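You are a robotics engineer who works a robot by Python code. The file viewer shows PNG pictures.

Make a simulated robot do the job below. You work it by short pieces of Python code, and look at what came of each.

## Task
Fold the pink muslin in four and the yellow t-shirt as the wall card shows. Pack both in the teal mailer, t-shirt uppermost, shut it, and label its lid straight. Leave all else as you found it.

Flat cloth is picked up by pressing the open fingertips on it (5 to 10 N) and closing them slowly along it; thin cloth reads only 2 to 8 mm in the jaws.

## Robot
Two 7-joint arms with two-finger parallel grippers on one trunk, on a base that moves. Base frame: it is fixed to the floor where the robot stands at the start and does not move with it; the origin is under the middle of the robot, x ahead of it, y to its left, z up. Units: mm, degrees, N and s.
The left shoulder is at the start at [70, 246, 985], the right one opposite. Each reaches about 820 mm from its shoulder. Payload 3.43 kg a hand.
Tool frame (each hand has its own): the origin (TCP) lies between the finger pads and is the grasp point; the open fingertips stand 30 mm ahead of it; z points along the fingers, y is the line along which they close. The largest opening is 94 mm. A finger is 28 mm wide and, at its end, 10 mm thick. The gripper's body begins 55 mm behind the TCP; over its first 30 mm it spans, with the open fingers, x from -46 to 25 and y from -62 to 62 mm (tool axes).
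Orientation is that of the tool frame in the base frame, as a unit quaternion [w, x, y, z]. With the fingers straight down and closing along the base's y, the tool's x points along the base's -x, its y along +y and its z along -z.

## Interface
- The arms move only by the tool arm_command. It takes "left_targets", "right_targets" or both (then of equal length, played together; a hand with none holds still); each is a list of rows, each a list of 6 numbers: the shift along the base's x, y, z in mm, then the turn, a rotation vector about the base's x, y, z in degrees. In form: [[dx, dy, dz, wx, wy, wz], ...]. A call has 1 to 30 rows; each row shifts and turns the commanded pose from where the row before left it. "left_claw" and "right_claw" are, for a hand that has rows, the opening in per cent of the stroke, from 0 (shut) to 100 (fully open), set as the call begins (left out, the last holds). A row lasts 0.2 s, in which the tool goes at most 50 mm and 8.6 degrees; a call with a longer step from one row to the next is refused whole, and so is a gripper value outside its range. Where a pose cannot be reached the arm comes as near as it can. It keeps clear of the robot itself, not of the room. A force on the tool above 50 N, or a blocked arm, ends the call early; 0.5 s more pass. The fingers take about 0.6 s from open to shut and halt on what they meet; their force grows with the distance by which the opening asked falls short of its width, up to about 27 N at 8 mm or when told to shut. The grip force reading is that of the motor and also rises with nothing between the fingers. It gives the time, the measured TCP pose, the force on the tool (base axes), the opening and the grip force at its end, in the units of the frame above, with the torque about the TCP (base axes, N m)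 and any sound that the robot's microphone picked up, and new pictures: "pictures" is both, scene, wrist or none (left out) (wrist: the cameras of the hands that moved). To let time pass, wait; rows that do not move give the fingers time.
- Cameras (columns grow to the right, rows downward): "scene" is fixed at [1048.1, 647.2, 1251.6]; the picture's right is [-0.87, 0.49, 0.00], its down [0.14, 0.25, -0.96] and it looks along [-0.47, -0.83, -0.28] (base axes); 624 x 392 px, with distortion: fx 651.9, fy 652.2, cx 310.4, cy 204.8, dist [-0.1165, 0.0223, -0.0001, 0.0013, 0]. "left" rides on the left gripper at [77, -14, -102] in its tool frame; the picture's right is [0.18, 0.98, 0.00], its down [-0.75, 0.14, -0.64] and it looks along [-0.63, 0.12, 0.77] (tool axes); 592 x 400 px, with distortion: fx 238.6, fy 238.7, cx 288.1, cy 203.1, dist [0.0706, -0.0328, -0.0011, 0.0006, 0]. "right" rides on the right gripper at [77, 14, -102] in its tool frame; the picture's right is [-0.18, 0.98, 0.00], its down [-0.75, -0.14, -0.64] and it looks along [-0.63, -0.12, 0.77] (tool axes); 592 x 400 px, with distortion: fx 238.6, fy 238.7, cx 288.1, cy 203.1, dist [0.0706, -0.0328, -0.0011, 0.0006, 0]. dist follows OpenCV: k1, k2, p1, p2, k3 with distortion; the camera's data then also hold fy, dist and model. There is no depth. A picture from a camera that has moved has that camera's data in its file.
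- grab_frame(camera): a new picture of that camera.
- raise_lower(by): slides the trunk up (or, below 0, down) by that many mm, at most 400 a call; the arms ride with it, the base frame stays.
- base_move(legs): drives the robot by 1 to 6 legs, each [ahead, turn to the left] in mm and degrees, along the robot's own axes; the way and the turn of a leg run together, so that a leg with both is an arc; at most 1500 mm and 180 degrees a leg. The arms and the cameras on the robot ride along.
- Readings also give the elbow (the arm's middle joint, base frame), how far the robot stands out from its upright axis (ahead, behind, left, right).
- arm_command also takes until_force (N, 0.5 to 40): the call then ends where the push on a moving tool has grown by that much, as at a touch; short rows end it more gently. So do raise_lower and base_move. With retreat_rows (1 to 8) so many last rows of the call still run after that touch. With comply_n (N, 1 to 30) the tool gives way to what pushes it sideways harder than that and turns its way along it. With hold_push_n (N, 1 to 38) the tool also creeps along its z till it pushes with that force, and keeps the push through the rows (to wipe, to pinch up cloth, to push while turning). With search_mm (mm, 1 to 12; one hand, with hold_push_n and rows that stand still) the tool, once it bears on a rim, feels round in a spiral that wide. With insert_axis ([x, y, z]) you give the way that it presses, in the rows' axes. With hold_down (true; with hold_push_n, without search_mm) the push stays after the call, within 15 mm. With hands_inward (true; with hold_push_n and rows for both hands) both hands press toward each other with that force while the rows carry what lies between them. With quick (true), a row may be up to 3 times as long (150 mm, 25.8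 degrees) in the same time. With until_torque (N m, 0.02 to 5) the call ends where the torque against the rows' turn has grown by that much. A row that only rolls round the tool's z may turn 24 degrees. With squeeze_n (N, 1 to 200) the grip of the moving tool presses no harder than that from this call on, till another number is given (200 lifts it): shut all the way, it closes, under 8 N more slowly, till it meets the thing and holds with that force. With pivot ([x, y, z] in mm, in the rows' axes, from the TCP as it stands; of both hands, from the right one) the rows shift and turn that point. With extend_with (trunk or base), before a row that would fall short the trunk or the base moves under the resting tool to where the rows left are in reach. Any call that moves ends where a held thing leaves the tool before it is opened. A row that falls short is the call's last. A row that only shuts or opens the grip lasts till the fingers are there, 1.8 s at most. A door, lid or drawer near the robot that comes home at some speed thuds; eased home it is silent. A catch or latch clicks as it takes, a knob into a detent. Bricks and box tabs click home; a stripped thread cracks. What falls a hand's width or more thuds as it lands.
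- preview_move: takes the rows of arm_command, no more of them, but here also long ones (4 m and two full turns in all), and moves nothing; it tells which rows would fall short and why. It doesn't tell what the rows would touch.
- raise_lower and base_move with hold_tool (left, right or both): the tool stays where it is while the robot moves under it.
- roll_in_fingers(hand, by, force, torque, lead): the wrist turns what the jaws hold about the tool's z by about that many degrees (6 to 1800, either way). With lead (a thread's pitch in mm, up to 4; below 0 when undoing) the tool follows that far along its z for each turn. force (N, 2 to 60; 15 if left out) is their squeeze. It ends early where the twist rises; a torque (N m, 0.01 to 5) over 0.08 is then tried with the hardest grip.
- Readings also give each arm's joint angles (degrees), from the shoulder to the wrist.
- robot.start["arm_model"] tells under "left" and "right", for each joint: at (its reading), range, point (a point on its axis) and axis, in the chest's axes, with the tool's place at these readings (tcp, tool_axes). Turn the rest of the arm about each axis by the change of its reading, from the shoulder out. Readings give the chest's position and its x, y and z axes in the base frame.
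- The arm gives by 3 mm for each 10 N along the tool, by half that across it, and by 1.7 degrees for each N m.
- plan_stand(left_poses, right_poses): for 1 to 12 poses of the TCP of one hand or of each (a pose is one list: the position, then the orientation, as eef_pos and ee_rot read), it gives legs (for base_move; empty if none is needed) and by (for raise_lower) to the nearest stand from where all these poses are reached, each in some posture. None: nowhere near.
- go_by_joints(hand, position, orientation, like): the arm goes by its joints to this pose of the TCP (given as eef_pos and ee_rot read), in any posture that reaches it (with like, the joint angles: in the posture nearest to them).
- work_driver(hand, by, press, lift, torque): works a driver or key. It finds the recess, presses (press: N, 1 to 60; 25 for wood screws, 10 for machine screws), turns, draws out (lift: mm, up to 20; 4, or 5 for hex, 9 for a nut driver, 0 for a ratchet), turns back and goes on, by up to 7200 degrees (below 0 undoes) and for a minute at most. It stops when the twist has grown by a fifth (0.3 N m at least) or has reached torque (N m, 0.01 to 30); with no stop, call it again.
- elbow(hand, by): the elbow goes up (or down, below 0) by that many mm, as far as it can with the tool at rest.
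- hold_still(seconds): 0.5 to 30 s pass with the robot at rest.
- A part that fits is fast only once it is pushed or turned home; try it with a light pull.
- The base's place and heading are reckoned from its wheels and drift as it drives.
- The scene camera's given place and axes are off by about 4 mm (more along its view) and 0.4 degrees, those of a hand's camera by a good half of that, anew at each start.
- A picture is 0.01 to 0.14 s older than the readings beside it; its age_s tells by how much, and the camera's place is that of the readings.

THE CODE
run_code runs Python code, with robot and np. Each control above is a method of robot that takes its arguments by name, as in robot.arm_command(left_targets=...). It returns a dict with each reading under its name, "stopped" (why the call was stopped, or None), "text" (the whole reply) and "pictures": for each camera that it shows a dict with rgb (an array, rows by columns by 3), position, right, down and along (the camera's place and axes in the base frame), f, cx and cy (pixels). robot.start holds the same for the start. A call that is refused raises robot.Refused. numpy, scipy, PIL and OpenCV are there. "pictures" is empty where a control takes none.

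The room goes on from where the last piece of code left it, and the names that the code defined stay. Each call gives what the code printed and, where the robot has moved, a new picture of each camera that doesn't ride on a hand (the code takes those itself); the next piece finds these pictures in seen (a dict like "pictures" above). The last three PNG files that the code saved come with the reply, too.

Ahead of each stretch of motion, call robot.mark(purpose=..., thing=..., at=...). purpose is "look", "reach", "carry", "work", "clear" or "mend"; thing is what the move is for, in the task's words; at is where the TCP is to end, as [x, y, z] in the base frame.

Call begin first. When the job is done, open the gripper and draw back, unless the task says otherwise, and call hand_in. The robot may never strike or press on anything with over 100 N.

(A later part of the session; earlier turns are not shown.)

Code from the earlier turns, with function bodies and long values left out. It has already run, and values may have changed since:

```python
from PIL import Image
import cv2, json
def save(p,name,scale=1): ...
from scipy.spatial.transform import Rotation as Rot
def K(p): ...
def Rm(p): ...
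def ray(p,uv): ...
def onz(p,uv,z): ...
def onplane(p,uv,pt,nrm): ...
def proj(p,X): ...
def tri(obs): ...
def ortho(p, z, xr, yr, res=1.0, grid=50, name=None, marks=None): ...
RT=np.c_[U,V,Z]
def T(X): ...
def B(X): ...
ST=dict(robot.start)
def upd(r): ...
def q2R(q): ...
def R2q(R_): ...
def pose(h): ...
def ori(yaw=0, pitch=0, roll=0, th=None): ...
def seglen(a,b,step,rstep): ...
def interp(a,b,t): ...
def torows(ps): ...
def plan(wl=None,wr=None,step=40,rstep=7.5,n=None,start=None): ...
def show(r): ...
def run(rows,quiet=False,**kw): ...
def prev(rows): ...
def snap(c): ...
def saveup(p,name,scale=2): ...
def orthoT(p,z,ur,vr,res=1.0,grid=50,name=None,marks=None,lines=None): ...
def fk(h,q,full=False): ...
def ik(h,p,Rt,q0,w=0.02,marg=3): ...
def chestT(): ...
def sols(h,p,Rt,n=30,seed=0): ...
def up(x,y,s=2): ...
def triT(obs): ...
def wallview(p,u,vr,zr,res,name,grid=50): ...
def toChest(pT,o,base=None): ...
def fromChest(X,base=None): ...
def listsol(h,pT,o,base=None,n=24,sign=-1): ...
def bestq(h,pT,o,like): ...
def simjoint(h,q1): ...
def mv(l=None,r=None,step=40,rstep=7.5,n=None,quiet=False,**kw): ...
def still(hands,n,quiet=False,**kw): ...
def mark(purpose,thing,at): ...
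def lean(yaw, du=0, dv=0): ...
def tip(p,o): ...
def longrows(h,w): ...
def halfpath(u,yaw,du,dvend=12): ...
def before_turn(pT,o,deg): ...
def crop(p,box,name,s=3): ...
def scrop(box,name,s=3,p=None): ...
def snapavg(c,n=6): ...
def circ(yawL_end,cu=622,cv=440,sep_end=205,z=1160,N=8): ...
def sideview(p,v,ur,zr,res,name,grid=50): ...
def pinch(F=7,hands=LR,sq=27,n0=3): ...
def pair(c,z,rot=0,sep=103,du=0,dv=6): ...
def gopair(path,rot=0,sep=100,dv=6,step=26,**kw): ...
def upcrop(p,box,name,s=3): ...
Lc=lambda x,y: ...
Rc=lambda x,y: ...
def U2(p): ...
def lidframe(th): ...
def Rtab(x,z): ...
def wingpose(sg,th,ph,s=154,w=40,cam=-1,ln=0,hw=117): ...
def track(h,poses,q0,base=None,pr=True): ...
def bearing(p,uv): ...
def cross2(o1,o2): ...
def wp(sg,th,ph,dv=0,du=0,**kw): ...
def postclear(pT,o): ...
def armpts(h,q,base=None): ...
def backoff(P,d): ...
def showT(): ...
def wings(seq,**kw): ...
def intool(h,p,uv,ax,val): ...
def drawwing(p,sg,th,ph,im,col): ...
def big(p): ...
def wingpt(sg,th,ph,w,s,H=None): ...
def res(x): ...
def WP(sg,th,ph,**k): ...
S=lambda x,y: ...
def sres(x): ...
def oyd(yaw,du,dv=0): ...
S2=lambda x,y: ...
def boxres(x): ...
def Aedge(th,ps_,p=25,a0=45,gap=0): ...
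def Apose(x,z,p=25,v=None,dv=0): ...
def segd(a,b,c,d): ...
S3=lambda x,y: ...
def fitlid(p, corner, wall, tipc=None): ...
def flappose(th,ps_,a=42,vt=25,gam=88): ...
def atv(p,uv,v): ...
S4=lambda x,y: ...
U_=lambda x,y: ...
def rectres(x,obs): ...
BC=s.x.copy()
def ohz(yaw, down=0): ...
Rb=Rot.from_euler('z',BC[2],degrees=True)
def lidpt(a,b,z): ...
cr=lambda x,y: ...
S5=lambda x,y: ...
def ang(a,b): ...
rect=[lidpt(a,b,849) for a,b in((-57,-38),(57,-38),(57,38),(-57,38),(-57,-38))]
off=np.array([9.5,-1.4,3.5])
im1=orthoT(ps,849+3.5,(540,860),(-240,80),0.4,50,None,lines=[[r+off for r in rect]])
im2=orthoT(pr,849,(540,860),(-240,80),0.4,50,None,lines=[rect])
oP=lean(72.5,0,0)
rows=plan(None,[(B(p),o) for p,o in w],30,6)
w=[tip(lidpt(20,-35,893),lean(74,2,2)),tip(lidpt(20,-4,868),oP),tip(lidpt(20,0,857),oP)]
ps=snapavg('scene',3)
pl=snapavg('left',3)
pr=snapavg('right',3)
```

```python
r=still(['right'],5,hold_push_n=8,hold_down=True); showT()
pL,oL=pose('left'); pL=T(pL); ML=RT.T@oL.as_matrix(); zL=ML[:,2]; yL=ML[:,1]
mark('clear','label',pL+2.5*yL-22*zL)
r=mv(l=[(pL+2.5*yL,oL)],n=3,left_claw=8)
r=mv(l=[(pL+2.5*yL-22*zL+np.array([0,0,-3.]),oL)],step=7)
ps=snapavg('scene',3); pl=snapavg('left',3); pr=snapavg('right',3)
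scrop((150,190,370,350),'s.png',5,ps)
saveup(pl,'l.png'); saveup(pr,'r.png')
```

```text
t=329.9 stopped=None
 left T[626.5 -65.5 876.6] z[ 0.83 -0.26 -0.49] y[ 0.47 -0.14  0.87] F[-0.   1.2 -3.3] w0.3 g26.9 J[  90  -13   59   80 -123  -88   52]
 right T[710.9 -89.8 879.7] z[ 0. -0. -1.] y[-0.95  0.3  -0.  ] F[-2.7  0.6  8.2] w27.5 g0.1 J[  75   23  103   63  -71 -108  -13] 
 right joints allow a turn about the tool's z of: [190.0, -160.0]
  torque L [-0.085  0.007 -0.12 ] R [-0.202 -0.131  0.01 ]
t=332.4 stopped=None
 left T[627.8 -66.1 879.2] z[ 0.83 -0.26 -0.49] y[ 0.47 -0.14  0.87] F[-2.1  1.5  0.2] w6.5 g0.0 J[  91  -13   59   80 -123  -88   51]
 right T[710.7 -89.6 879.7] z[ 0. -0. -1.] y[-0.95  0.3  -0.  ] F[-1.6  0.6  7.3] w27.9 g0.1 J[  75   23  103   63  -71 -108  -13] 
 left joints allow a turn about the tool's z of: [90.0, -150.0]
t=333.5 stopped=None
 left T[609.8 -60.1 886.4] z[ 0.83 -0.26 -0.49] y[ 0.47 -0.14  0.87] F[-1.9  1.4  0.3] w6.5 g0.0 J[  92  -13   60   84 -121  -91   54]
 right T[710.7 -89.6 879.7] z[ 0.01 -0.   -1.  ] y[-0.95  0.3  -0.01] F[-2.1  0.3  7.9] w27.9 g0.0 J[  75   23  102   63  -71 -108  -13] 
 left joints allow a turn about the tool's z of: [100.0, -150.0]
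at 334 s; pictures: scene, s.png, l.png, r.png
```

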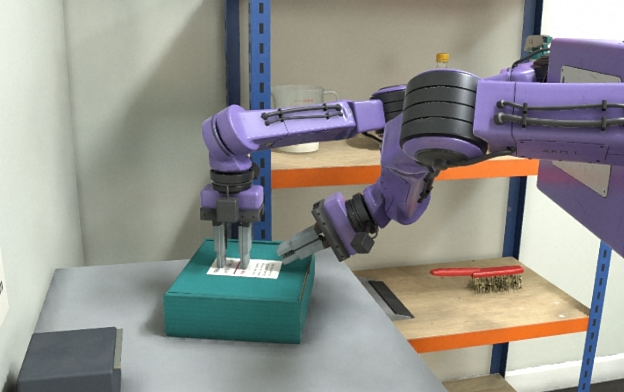

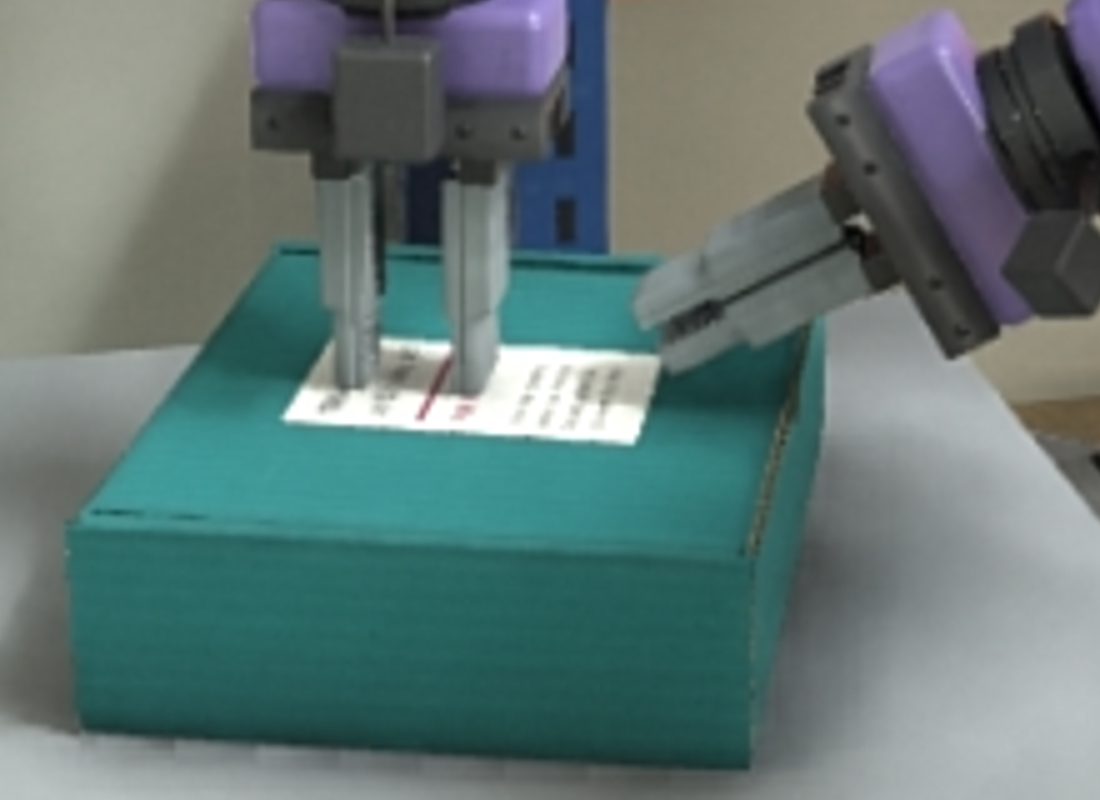

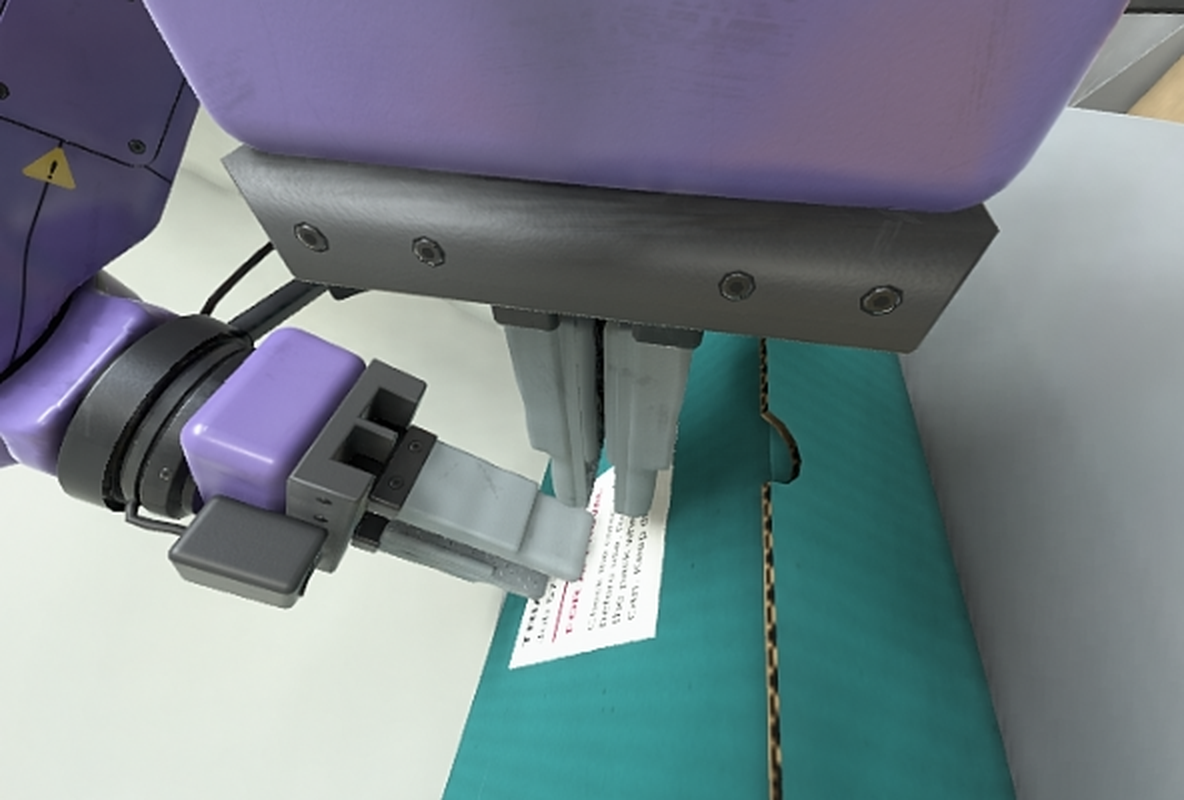

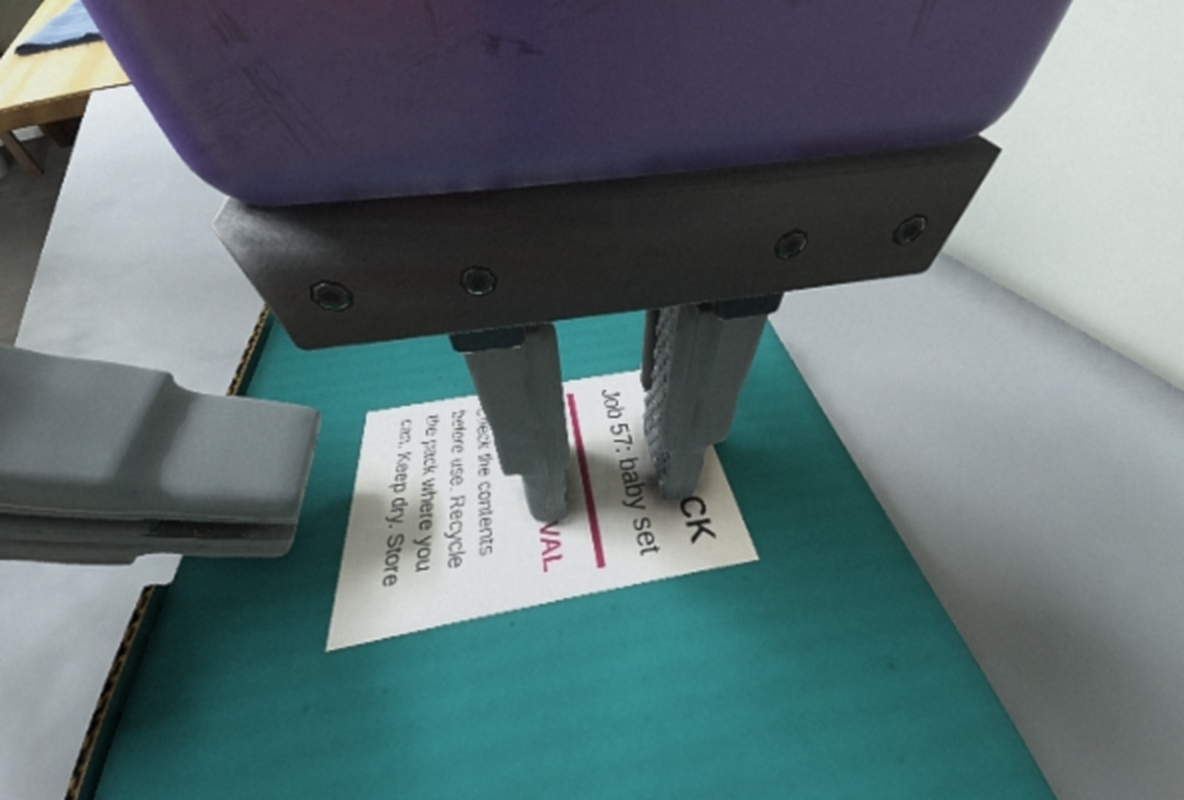

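```python
pL,oL=pose('left'); pL=T(pL)
LE=np.array([530,15,975.])
for oE in (oL,ohz(-25,40)):
    wl=[(pL-35*zL+[0,0,8],oL),(LE,oE)]
    wr=[tip(lidpt(16,0,860),oP),tip(lidpt(-18,0,855),oP)]
    rows=plan([(B(p),o) for p,o in wl],[(B(p),o) for p,o in wr],35,6)
    print(len(rows['left_targets'])); prev(rows)
print(ST['left_elbow'] if 'left_elbow' in ST else [k for k in ST.keys() if 'elbow' in k])
```

```text
5
every row is in reach
5
every row is in reach
[571.0, 121.0, 1145.0]
at 334 s; pictures: scene
```

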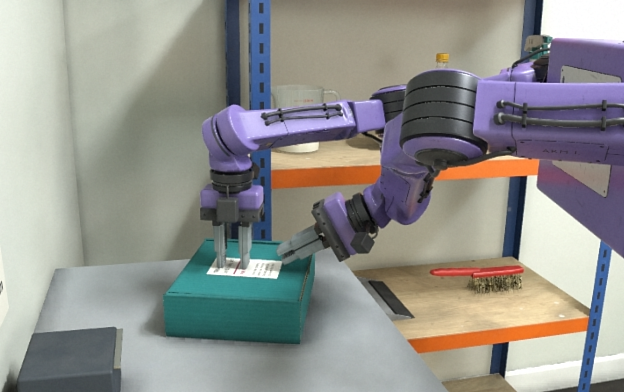

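```python
mark('work','label on the mailer lid',tip(lidpt(-18,0,849),oP)[0])
oE=ohz(-25,40)
wl=[(pL-25*zL+[0,0,6],oL),((pL-25*zL+LE)/2+[0,0,3],ohz(-21,34.5)),(LE,oE)]
wr=[tip(lidpt(20,0,860),oP),tip(lidpt(0,0,862),oP),tip(lidpt(-18,0,856),oP)]
r=mv(l=wl,r=wr,step=28,rstep=6)
r=still(['right'],6,hold_push_n=9); showT()
```

```text
t=335.4 stopped=None
 left T[529.7  14.7 975. ] z[ 0.69 -0.33 -0.64] y[ 0.59 -0.27  0.77] F[-2.2  0.8 -1.5] w6.5 g0.1 J[ 105    5   72  118 -104  -98   51]
 right T[674.5 -78.6 881.4] z[-0.01  0.   -1.  ] y[-0.95  0.3   0.01] F[-0.3  1.3 -1. ] w28.1 g0.1 J[  74   30  101   76  -69 -109   -6] 
 left joints allow a turn about the tool's z of: [230.0, -170.0] | right joints allow a turn about the tool's z of: [240.0, -170.0]
t=336.7 stopped=None
 left T[528.7  14.9 974.9] z[ 0.69 -0.33 -0.64] y[ 0.59 -0.27  0.77] F[-1.4  0.9  0.6] w6.5 g0.2 J[ 105    5   72  118 -104  -98   52]
 right T[674.3 -78.8 878.8] z[ 0. -0. -1.] y[-0.95  0.3  -0.01] F[-1.   0.3  9.2] w27.9 g0.0 J[  74   30  101   76  -70 -108   -6] 
 right joints allow a turn about the tool's z of: [240.0, -170.0]
  torque L [-0.107 -0.062 -0.04 ] R [-0.236 -0.12   0.01 ]
at 337 s; pictures: scene
```

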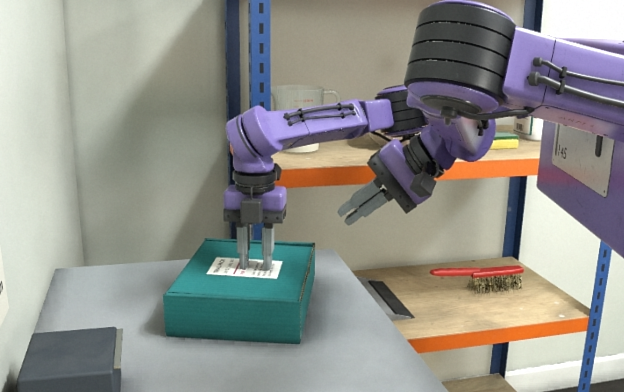

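```python
pR,oR=pose('right')
oK=lean(72.5,2.4*np.cos(np.radians(17.5)),-2.4*np.sin(np.radians(17.5)))
rv=(oK*oP.inv()).as_rotvec(degrees=True)
rows=[[0,0,0,*(rv/2)]]*2+[[0]*6]*3
r=upd(robot.arm_command(right_targets=[list(map(float,x)) for x in rows],hold_push_n=9,pivot=[0,0,-30])); show(r); showT()
ps=snapavg('scene',3); pl=snapavg('left',3); pr=snapavg('right',3)
scrop((150,190,370,350),'s.png',5,ps)
saveup(pl,'l.png'); saveup(pr,'r.png')
```

```text
t=337.9 stopped=None
 left T[529.   15.  974.9] z[ 0.69 -0.33 -0.64] y[ 0.59 -0.27  0.77] F[-1.4  1.   0.4] w6.5 g0.0 J[ 105    5   72  118 -104  -98   52]
 right T[673.3 -78.6 878.6] z[ 0.03 -0.01 -1.  ] y[-0.95  0.3  -0.03] F[-0.   0.4  9.4] w27.9 g0.0 J[  74   31  101   78  -72 -107   -6] 
 right joints allow a turn about the tool's z of: [180.0, -170.0]
  torque L [-0.13  -0.089 -0.05 ] R [-0.183  0.166 -0.03 ]
at 338 s; pictures: scene, s.png, l.png, r.png
```

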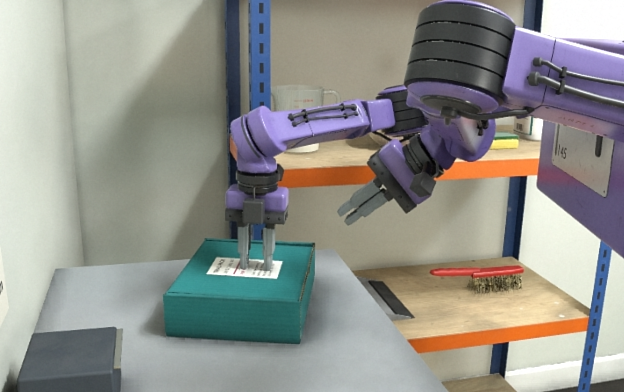

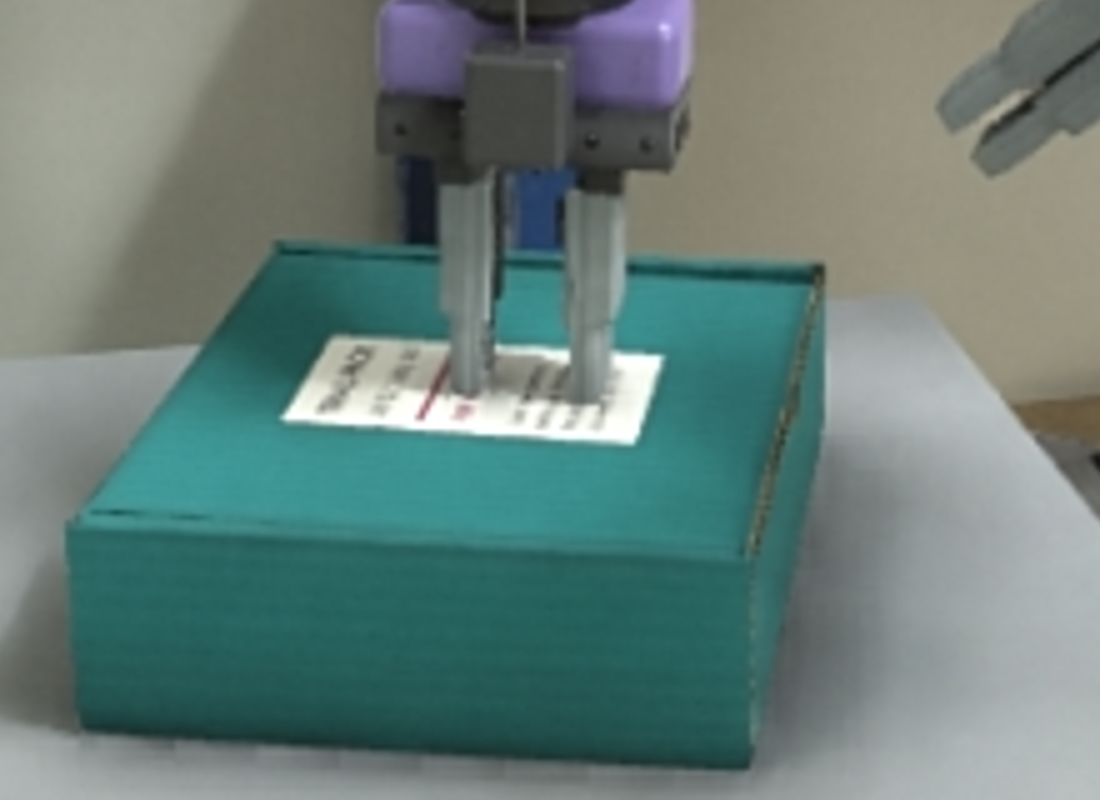

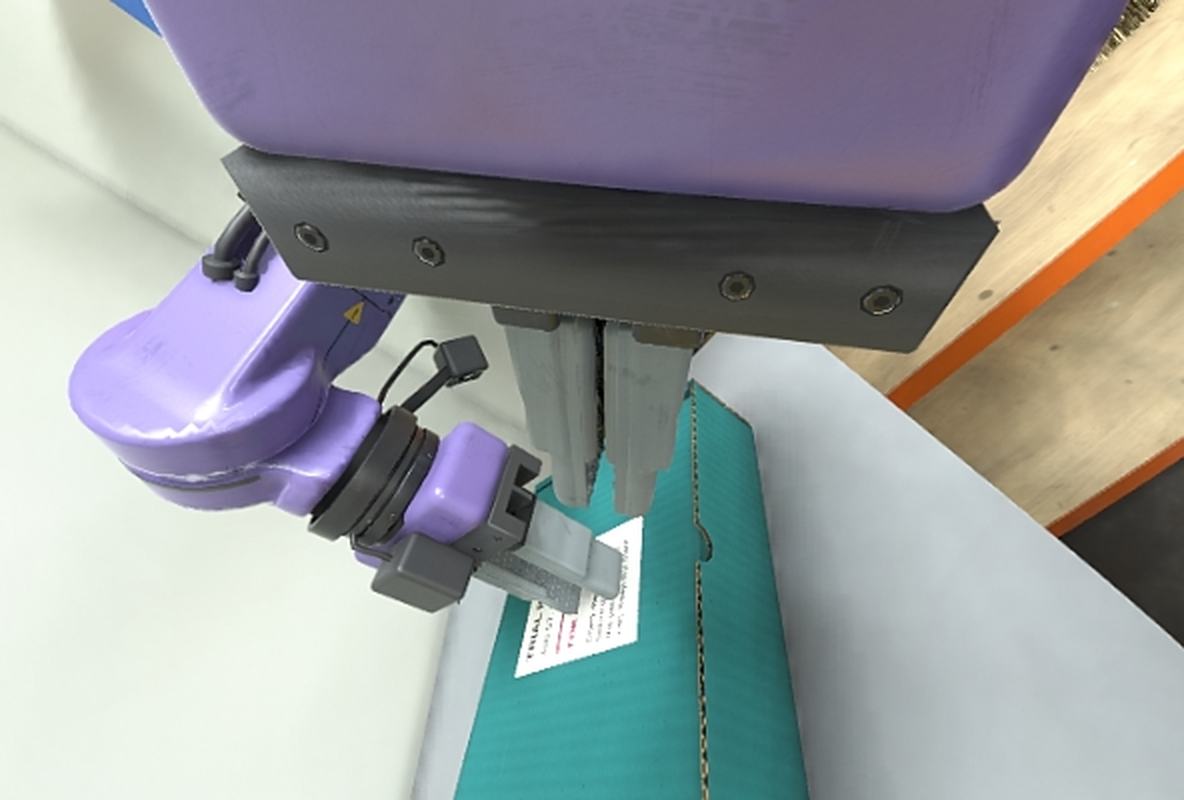

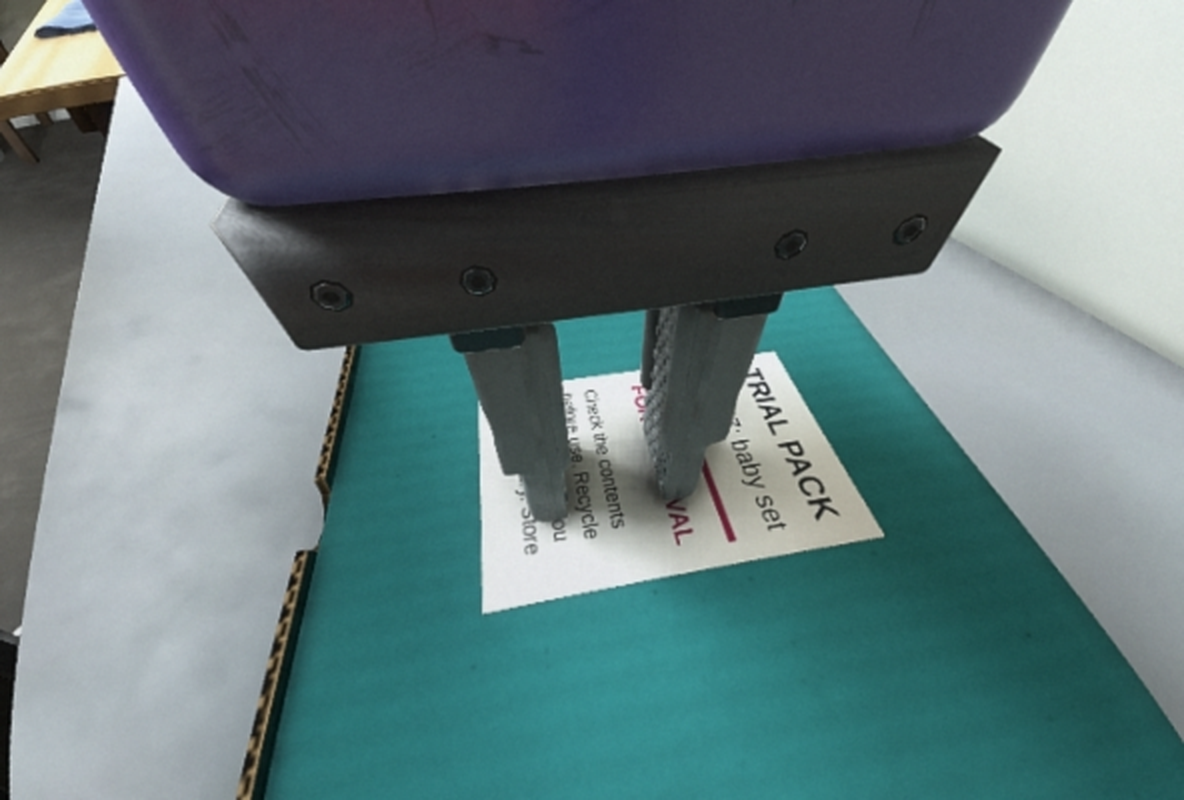

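```python
oD=lean(72.5,1.1,-0.35)
d=np.array([640,-134,0])-np.array([BC[0],BC[1],0]); dn=d/np.linalg.norm(d); print(d,np.linalg.norm(d))
p0=lidpt(-42,-58,855)
mark('carry','teal mailer, back to where it stood',tip(p0+50*dn-[0,0,7],oD)[0])
r=mv(r=[tip(lidpt(-18,0,860),oK),tip(lidpt(-30,-30,864),oD),tip(p0,oD)],step=22,rstep=6)
r=still(['right'],3,hold_push_n=7)
pR,oR=pose('right'); tp=T(pR)+30*(RT.T@oR.as_matrix()[:,2])
o2=Rot.from_euler('z',7,degrees=True)*oR
r=mv(r=[tip(tp+50*dn,o2)],step=10,hold_push_n=7); showT()
ps=snapavg('scene',3); pl=snapavg('left',3); pr=snapavg('right',3)
scrop((150,190,370,350),'s.png',5,ps)
saveup(pl,'l.png'); saveup(pr,'r.png')
```

```text
[-51.53564089 -50.02698026   0.        ] 71.82354096427949
t=339.3 stopped=None
 left T[529.9  14.8 974.6] z[ 0.69 -0.33 -0.64] y[ 0.59 -0.27  0.76] F[-1.1  1.6  0.4] w6.5 g0.1 J[ 105    5   72  118 -104  -98   51]
 right T[ 633.  -125.9  880.6] z[ 0.02 -0.01 -1.  ] y[-0.95  0.3  -0.03] F[-0.4  0.9 -0.7] w28.1 g0.0 J[  72   43  101   89  -70 -107   -6] 
 right joints allow a turn about the tool's z of: [180.0, -170.0]
t=340.2 stopped=None
 left T[528.7  15.  975.1] z[ 0.69 -0.33 -0.64] y[ 0.59 -0.27  0.77] F[-1.2  1.6 -0.1] w6.5 g0.0 J[ 105    5   72  118 -104  -98   51]
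 right T[ 633.3 -126.4  877.4] z[ 0.03 -0.01 -1.  ] y[-0.95  0.31 -0.03] F[-0.7 -0.2  8.7] w28.1 g0.0 J[  72   43  101   89  -70 -106   -7] 
 right joints allow a turn about the tool's z of: [180.0, -170.0]
t=342.0 stopped=None
 left T[529.5  15.7 974.8] z[ 0.69 -0.33 -0.64] y[ 0.59 -0.27  0.77] F[-2.4  0.4  0.2] w6.5 g0.1 J[ 105    5   72  118 -104  -98   51]
 right T[ 598.3 -159.   877.5] z[ 0.03 -0.   -1.  ] y[-0.98  0.19 -0.03] F[1.8 4.  7.7] w27.5 g0.1 J[  71   52  101   97  -70 -104  -16] 
 right joints allow a turn about the tool's z of: [190.0, -160.0]
  torque L [-0.104 -0.217  0.03 ] R [-0.154  0.029 -0.09 ]
at 342 s; pictures: scene, s.png, l.png, r.png
```

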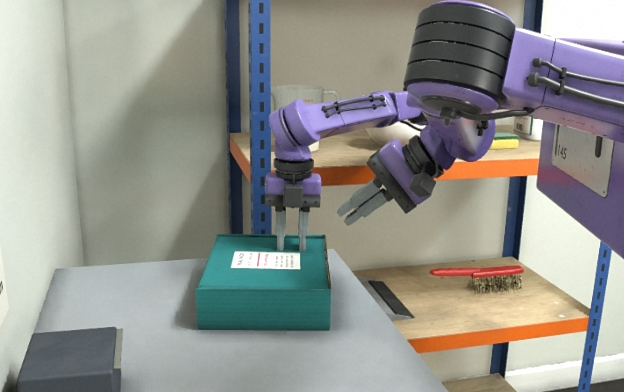

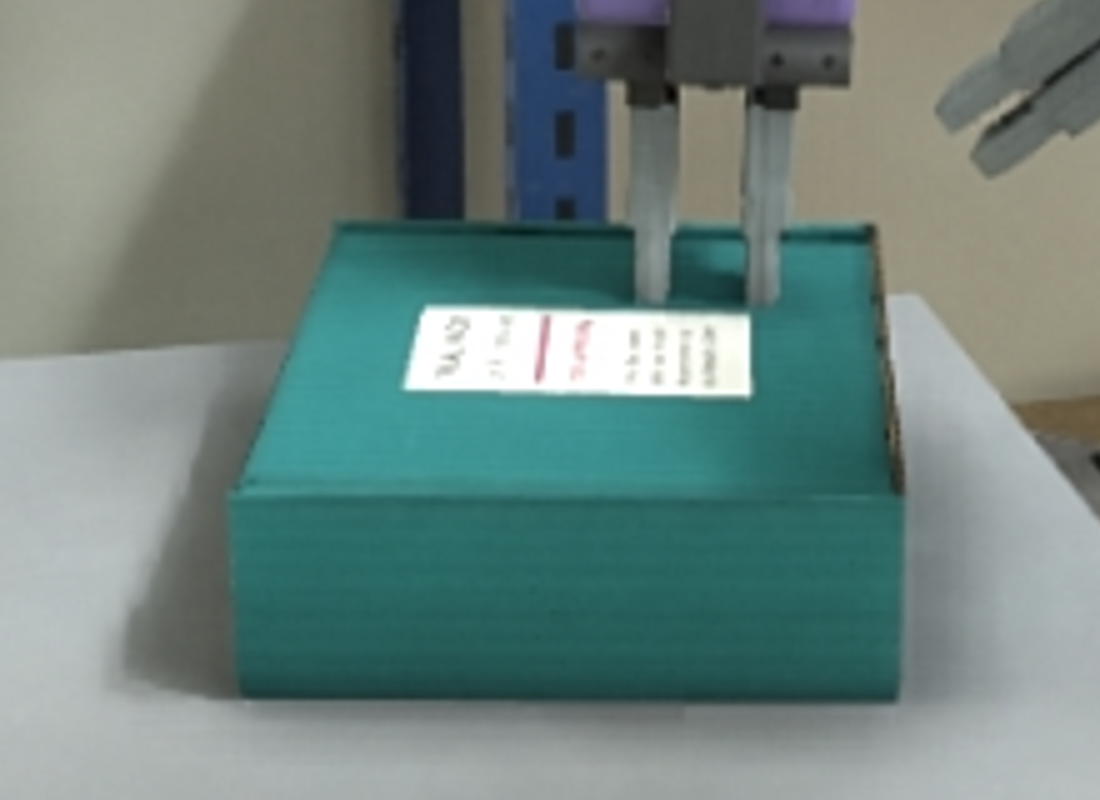

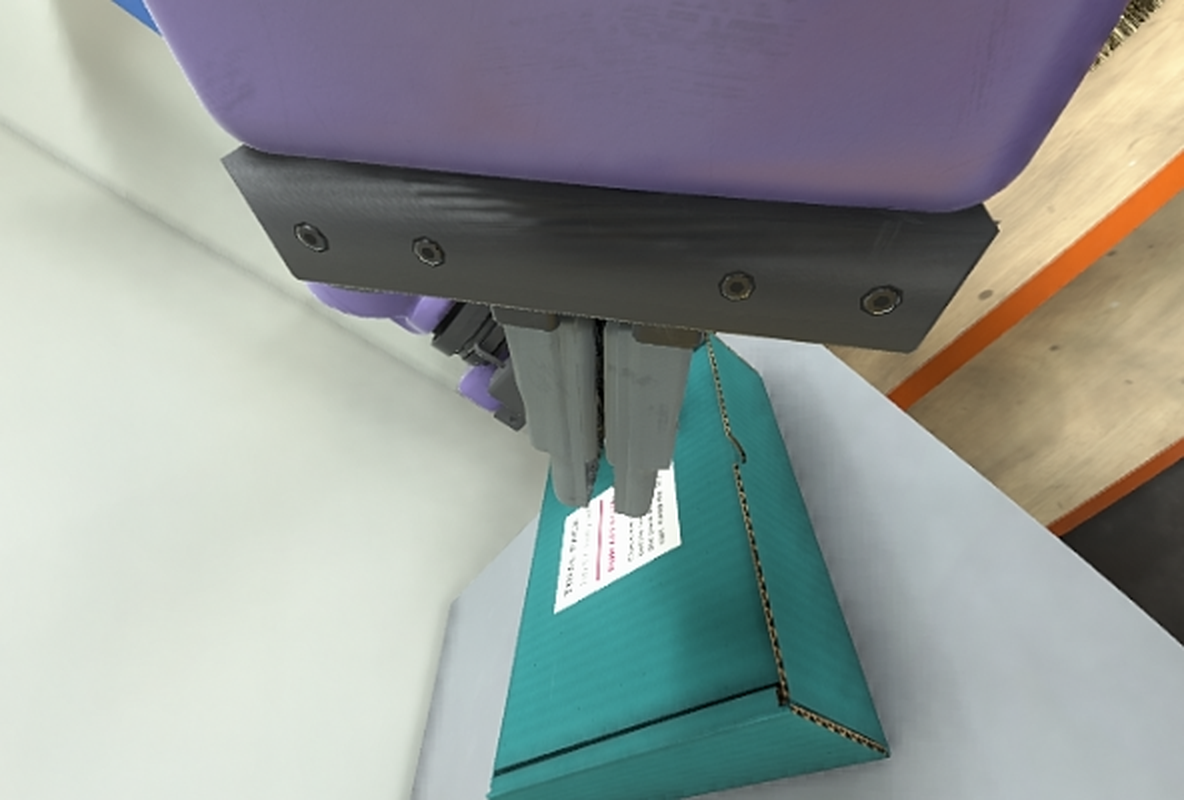

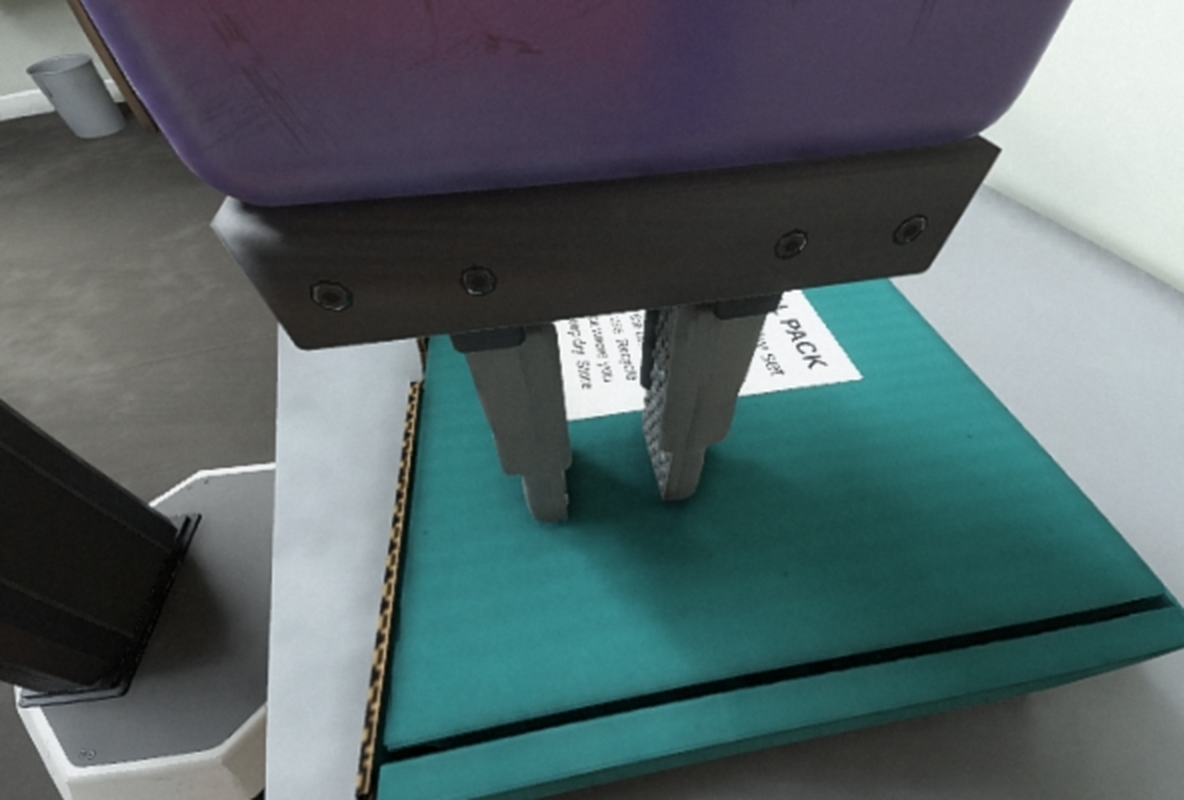

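```python
print('elbows',T(ST['right_elbow']),T(ST['left_elbow']))
pR,oR=pose('right'); pR=T(pR)
w=[(pR+[0,0,25],oR),(np.array([600,-140,985.]),oR)]
print([postclear(p,o) for p,o in w])
prev(plan(None,[(B(p),o) for p,o in w],30,6))
print([l for l in ST['text'].split('\n') if l.startswith(('chest','stands','trunk','robot'))])
```

```text
elbows [ 291.7 -305.3 1089. ] [ 541.6  356.5 1214. ]
[np.float64(94.56789931236727), np.float64(113.56789931236727)]
every row is in reach
['trunk travel left (down, up): [-729.0, 111.0]', 'robot x, y, heading: [197.4, 157.2, -29.2]', 'stands out: [580.0, 270.0, 320.0, 530.0]', 'chest position: [191.1, 153.9, 1148.9]', 'chest axes: [[0.8725, -0.4887, 0.0005], [0.4887, 0.8725, -0.001], [0.0, 0.0011, 1.0]]']
at 342 s; pictures: scene
```

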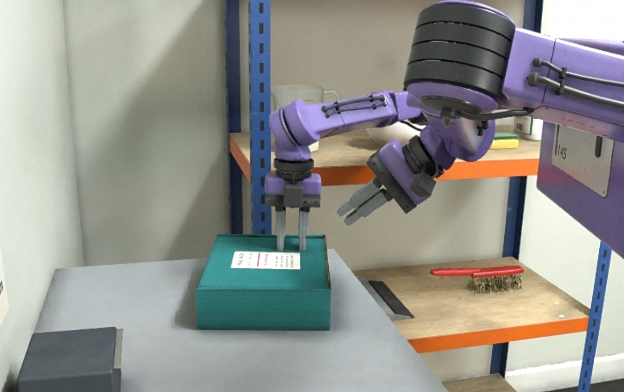

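```python
RE=np.array([650,-90,1000.])
mark('clear','teal mailer',RE)
r=mv(r=[(pR+[0,0,12],oR),(pR+[4,6,30],oR)],step=16,quiet=True)
pL,oL=pose('left'); pL=T(pL)
r=mv(l=[(pL+[-5,20,15],oL)],r=[(RE,oR)],step=32,left_claw=100,right_claw=100)
print('elbows',T(ST['right_elbow']),T(ST['left_elbow']))
ps=snapavg('scene',5); pl=snapavg('left',5); pr=snapavg('right',5)
scrop((170,180,390,340),'s.png',5,ps)
saveup(pl,'l.png'); saveup(pr,'r.png')
```

```text
t=345.0 stopped=None
 left T[524.6  34.9 990.3] z[ 0.69 -0.32 -0.64] y[ 0.59 -0.27  0.77] F[-1.   0.7  0.2] w93.7 g0.1 J[ 107    9   73  123 -102 -100   52]
 right T[650.1 -90.1 999.6] z[ 0.02 -0.   -1.  ] y[-0.98  0.19 -0.02] F[-0.3  1.  -0.9] w94.0 g0.0 J[  87   37  100   87  -53 -120   -3] 
 left joints allow a turn about the tool's z of: [230.0, -120.0] | right joints allow a turn about the tool's z of: [240.0, -190.0]
elbows [ 360.  -260.7 1145. ] [ 541.7  374.2 1229. ]
at 345 s; pictures: scene, s.png, l.png, r.png
```

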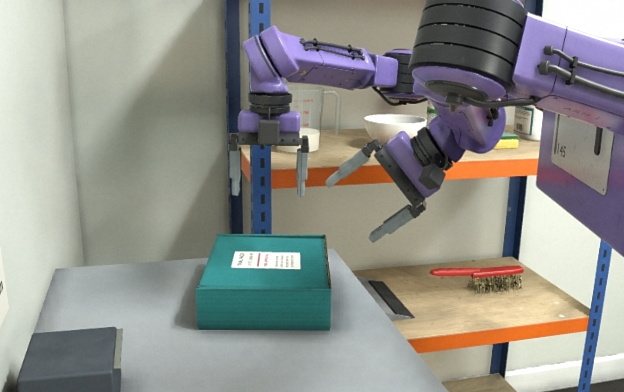

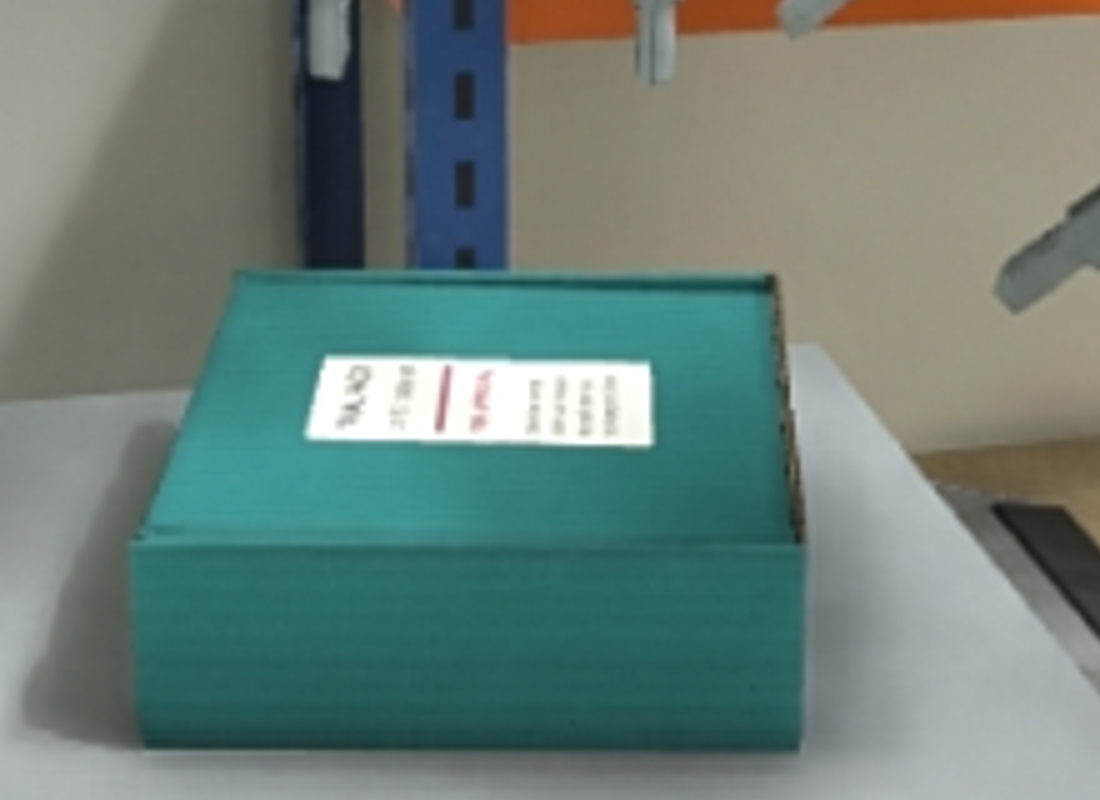

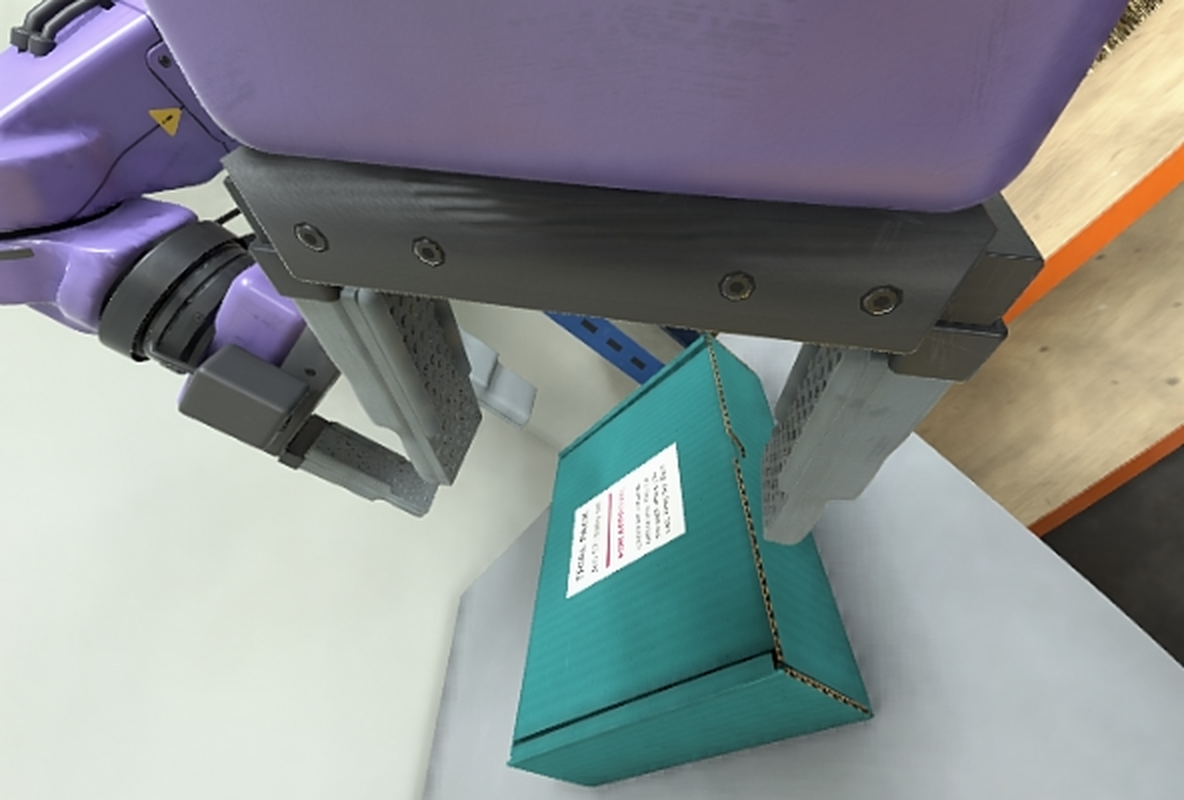

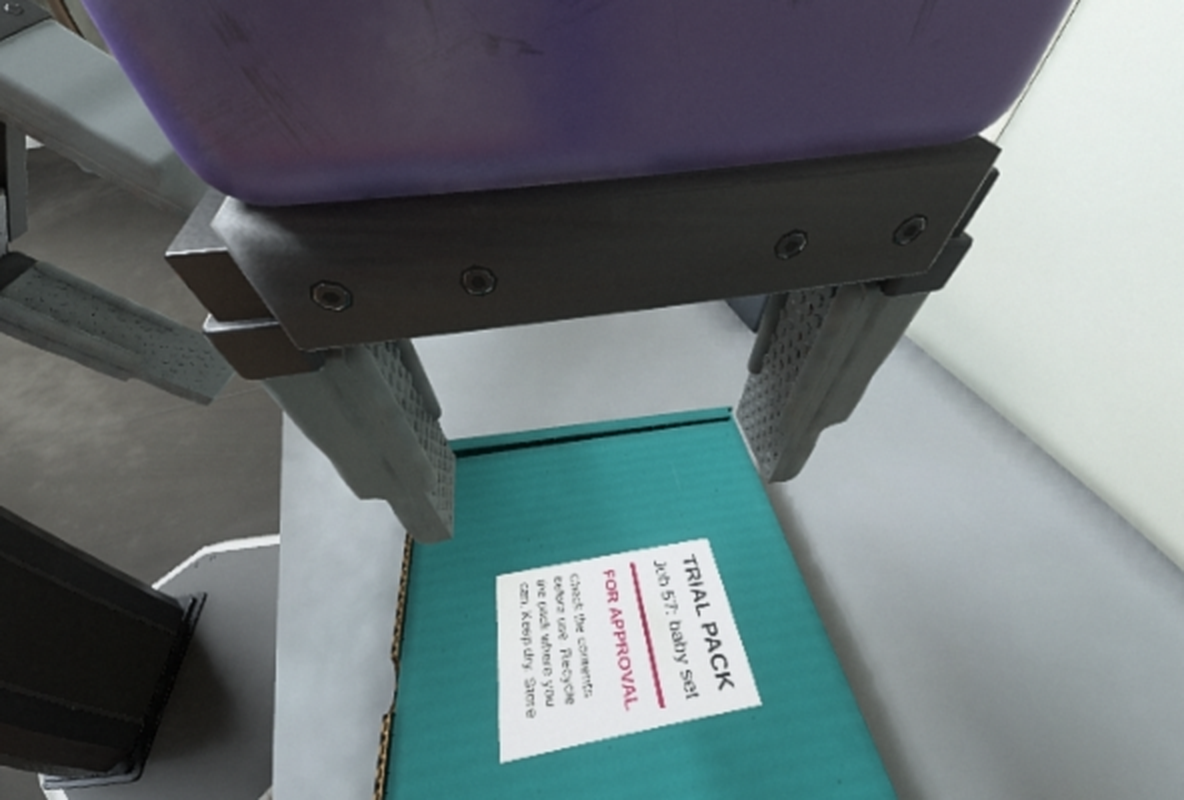

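```python
res=0.4; ur=(500,820); vr=(-280,40)
ims=[orthoT(p,z,ur,vr,res,1000,None) for p,z in((pr,849),(pl,849),(ps,852.5))]
for nm,im in zip(('right','left','scene'),ims):
    g=im.astype(int); m=((g.min(2)>165)).astype(np.uint8)
    m=cv2.morphologyEx(m,cv2.MORPH_CLOSE,np.ones((15,15),np.uint8))
    n,lab,st,ce=cv2.connectedComponentsWithStats(m)
    k=min(range(1,n),key=lambda i:np.hypot(ce[i][0]-400,ce[i][1]-410)+ (1e4 if st[i,4]<20000 else 0))
    pts=np.argwhere(lab==k); P=np.c_[ur[1]-pts[:,0]*res,vr[1]-pts[:,1]*res].astype(np.float32)
    print(nm,cv2.minAreaRect(P))
Image.fromarray(np.hstack(ims[:2])).save('o.png')
s0=np.asarray(robot.start['pictures']['scene']['rgb']).astype(np.uint8)
Image.fromarray(np.vstack([s0,ps['rgb']])).resize((624*2,392*4),Image.LANCZOS).save('cmp.png')
```

```text
right ((652.2816772460938, -108.41571044921875), (76.09795379638672, 114.01847076416016), 79.11445617675781)
left ((650.220703125, -107.46591186523438), (76.51448059082031, 116.66444396972656), 78.05583190917969)
scene ((661.4288940429688, -107.05902099609375), (78.02473449707031, 119.17964172363281), 73.57781219482422)
at 345 s; pictures: o.png, cmp.png
```

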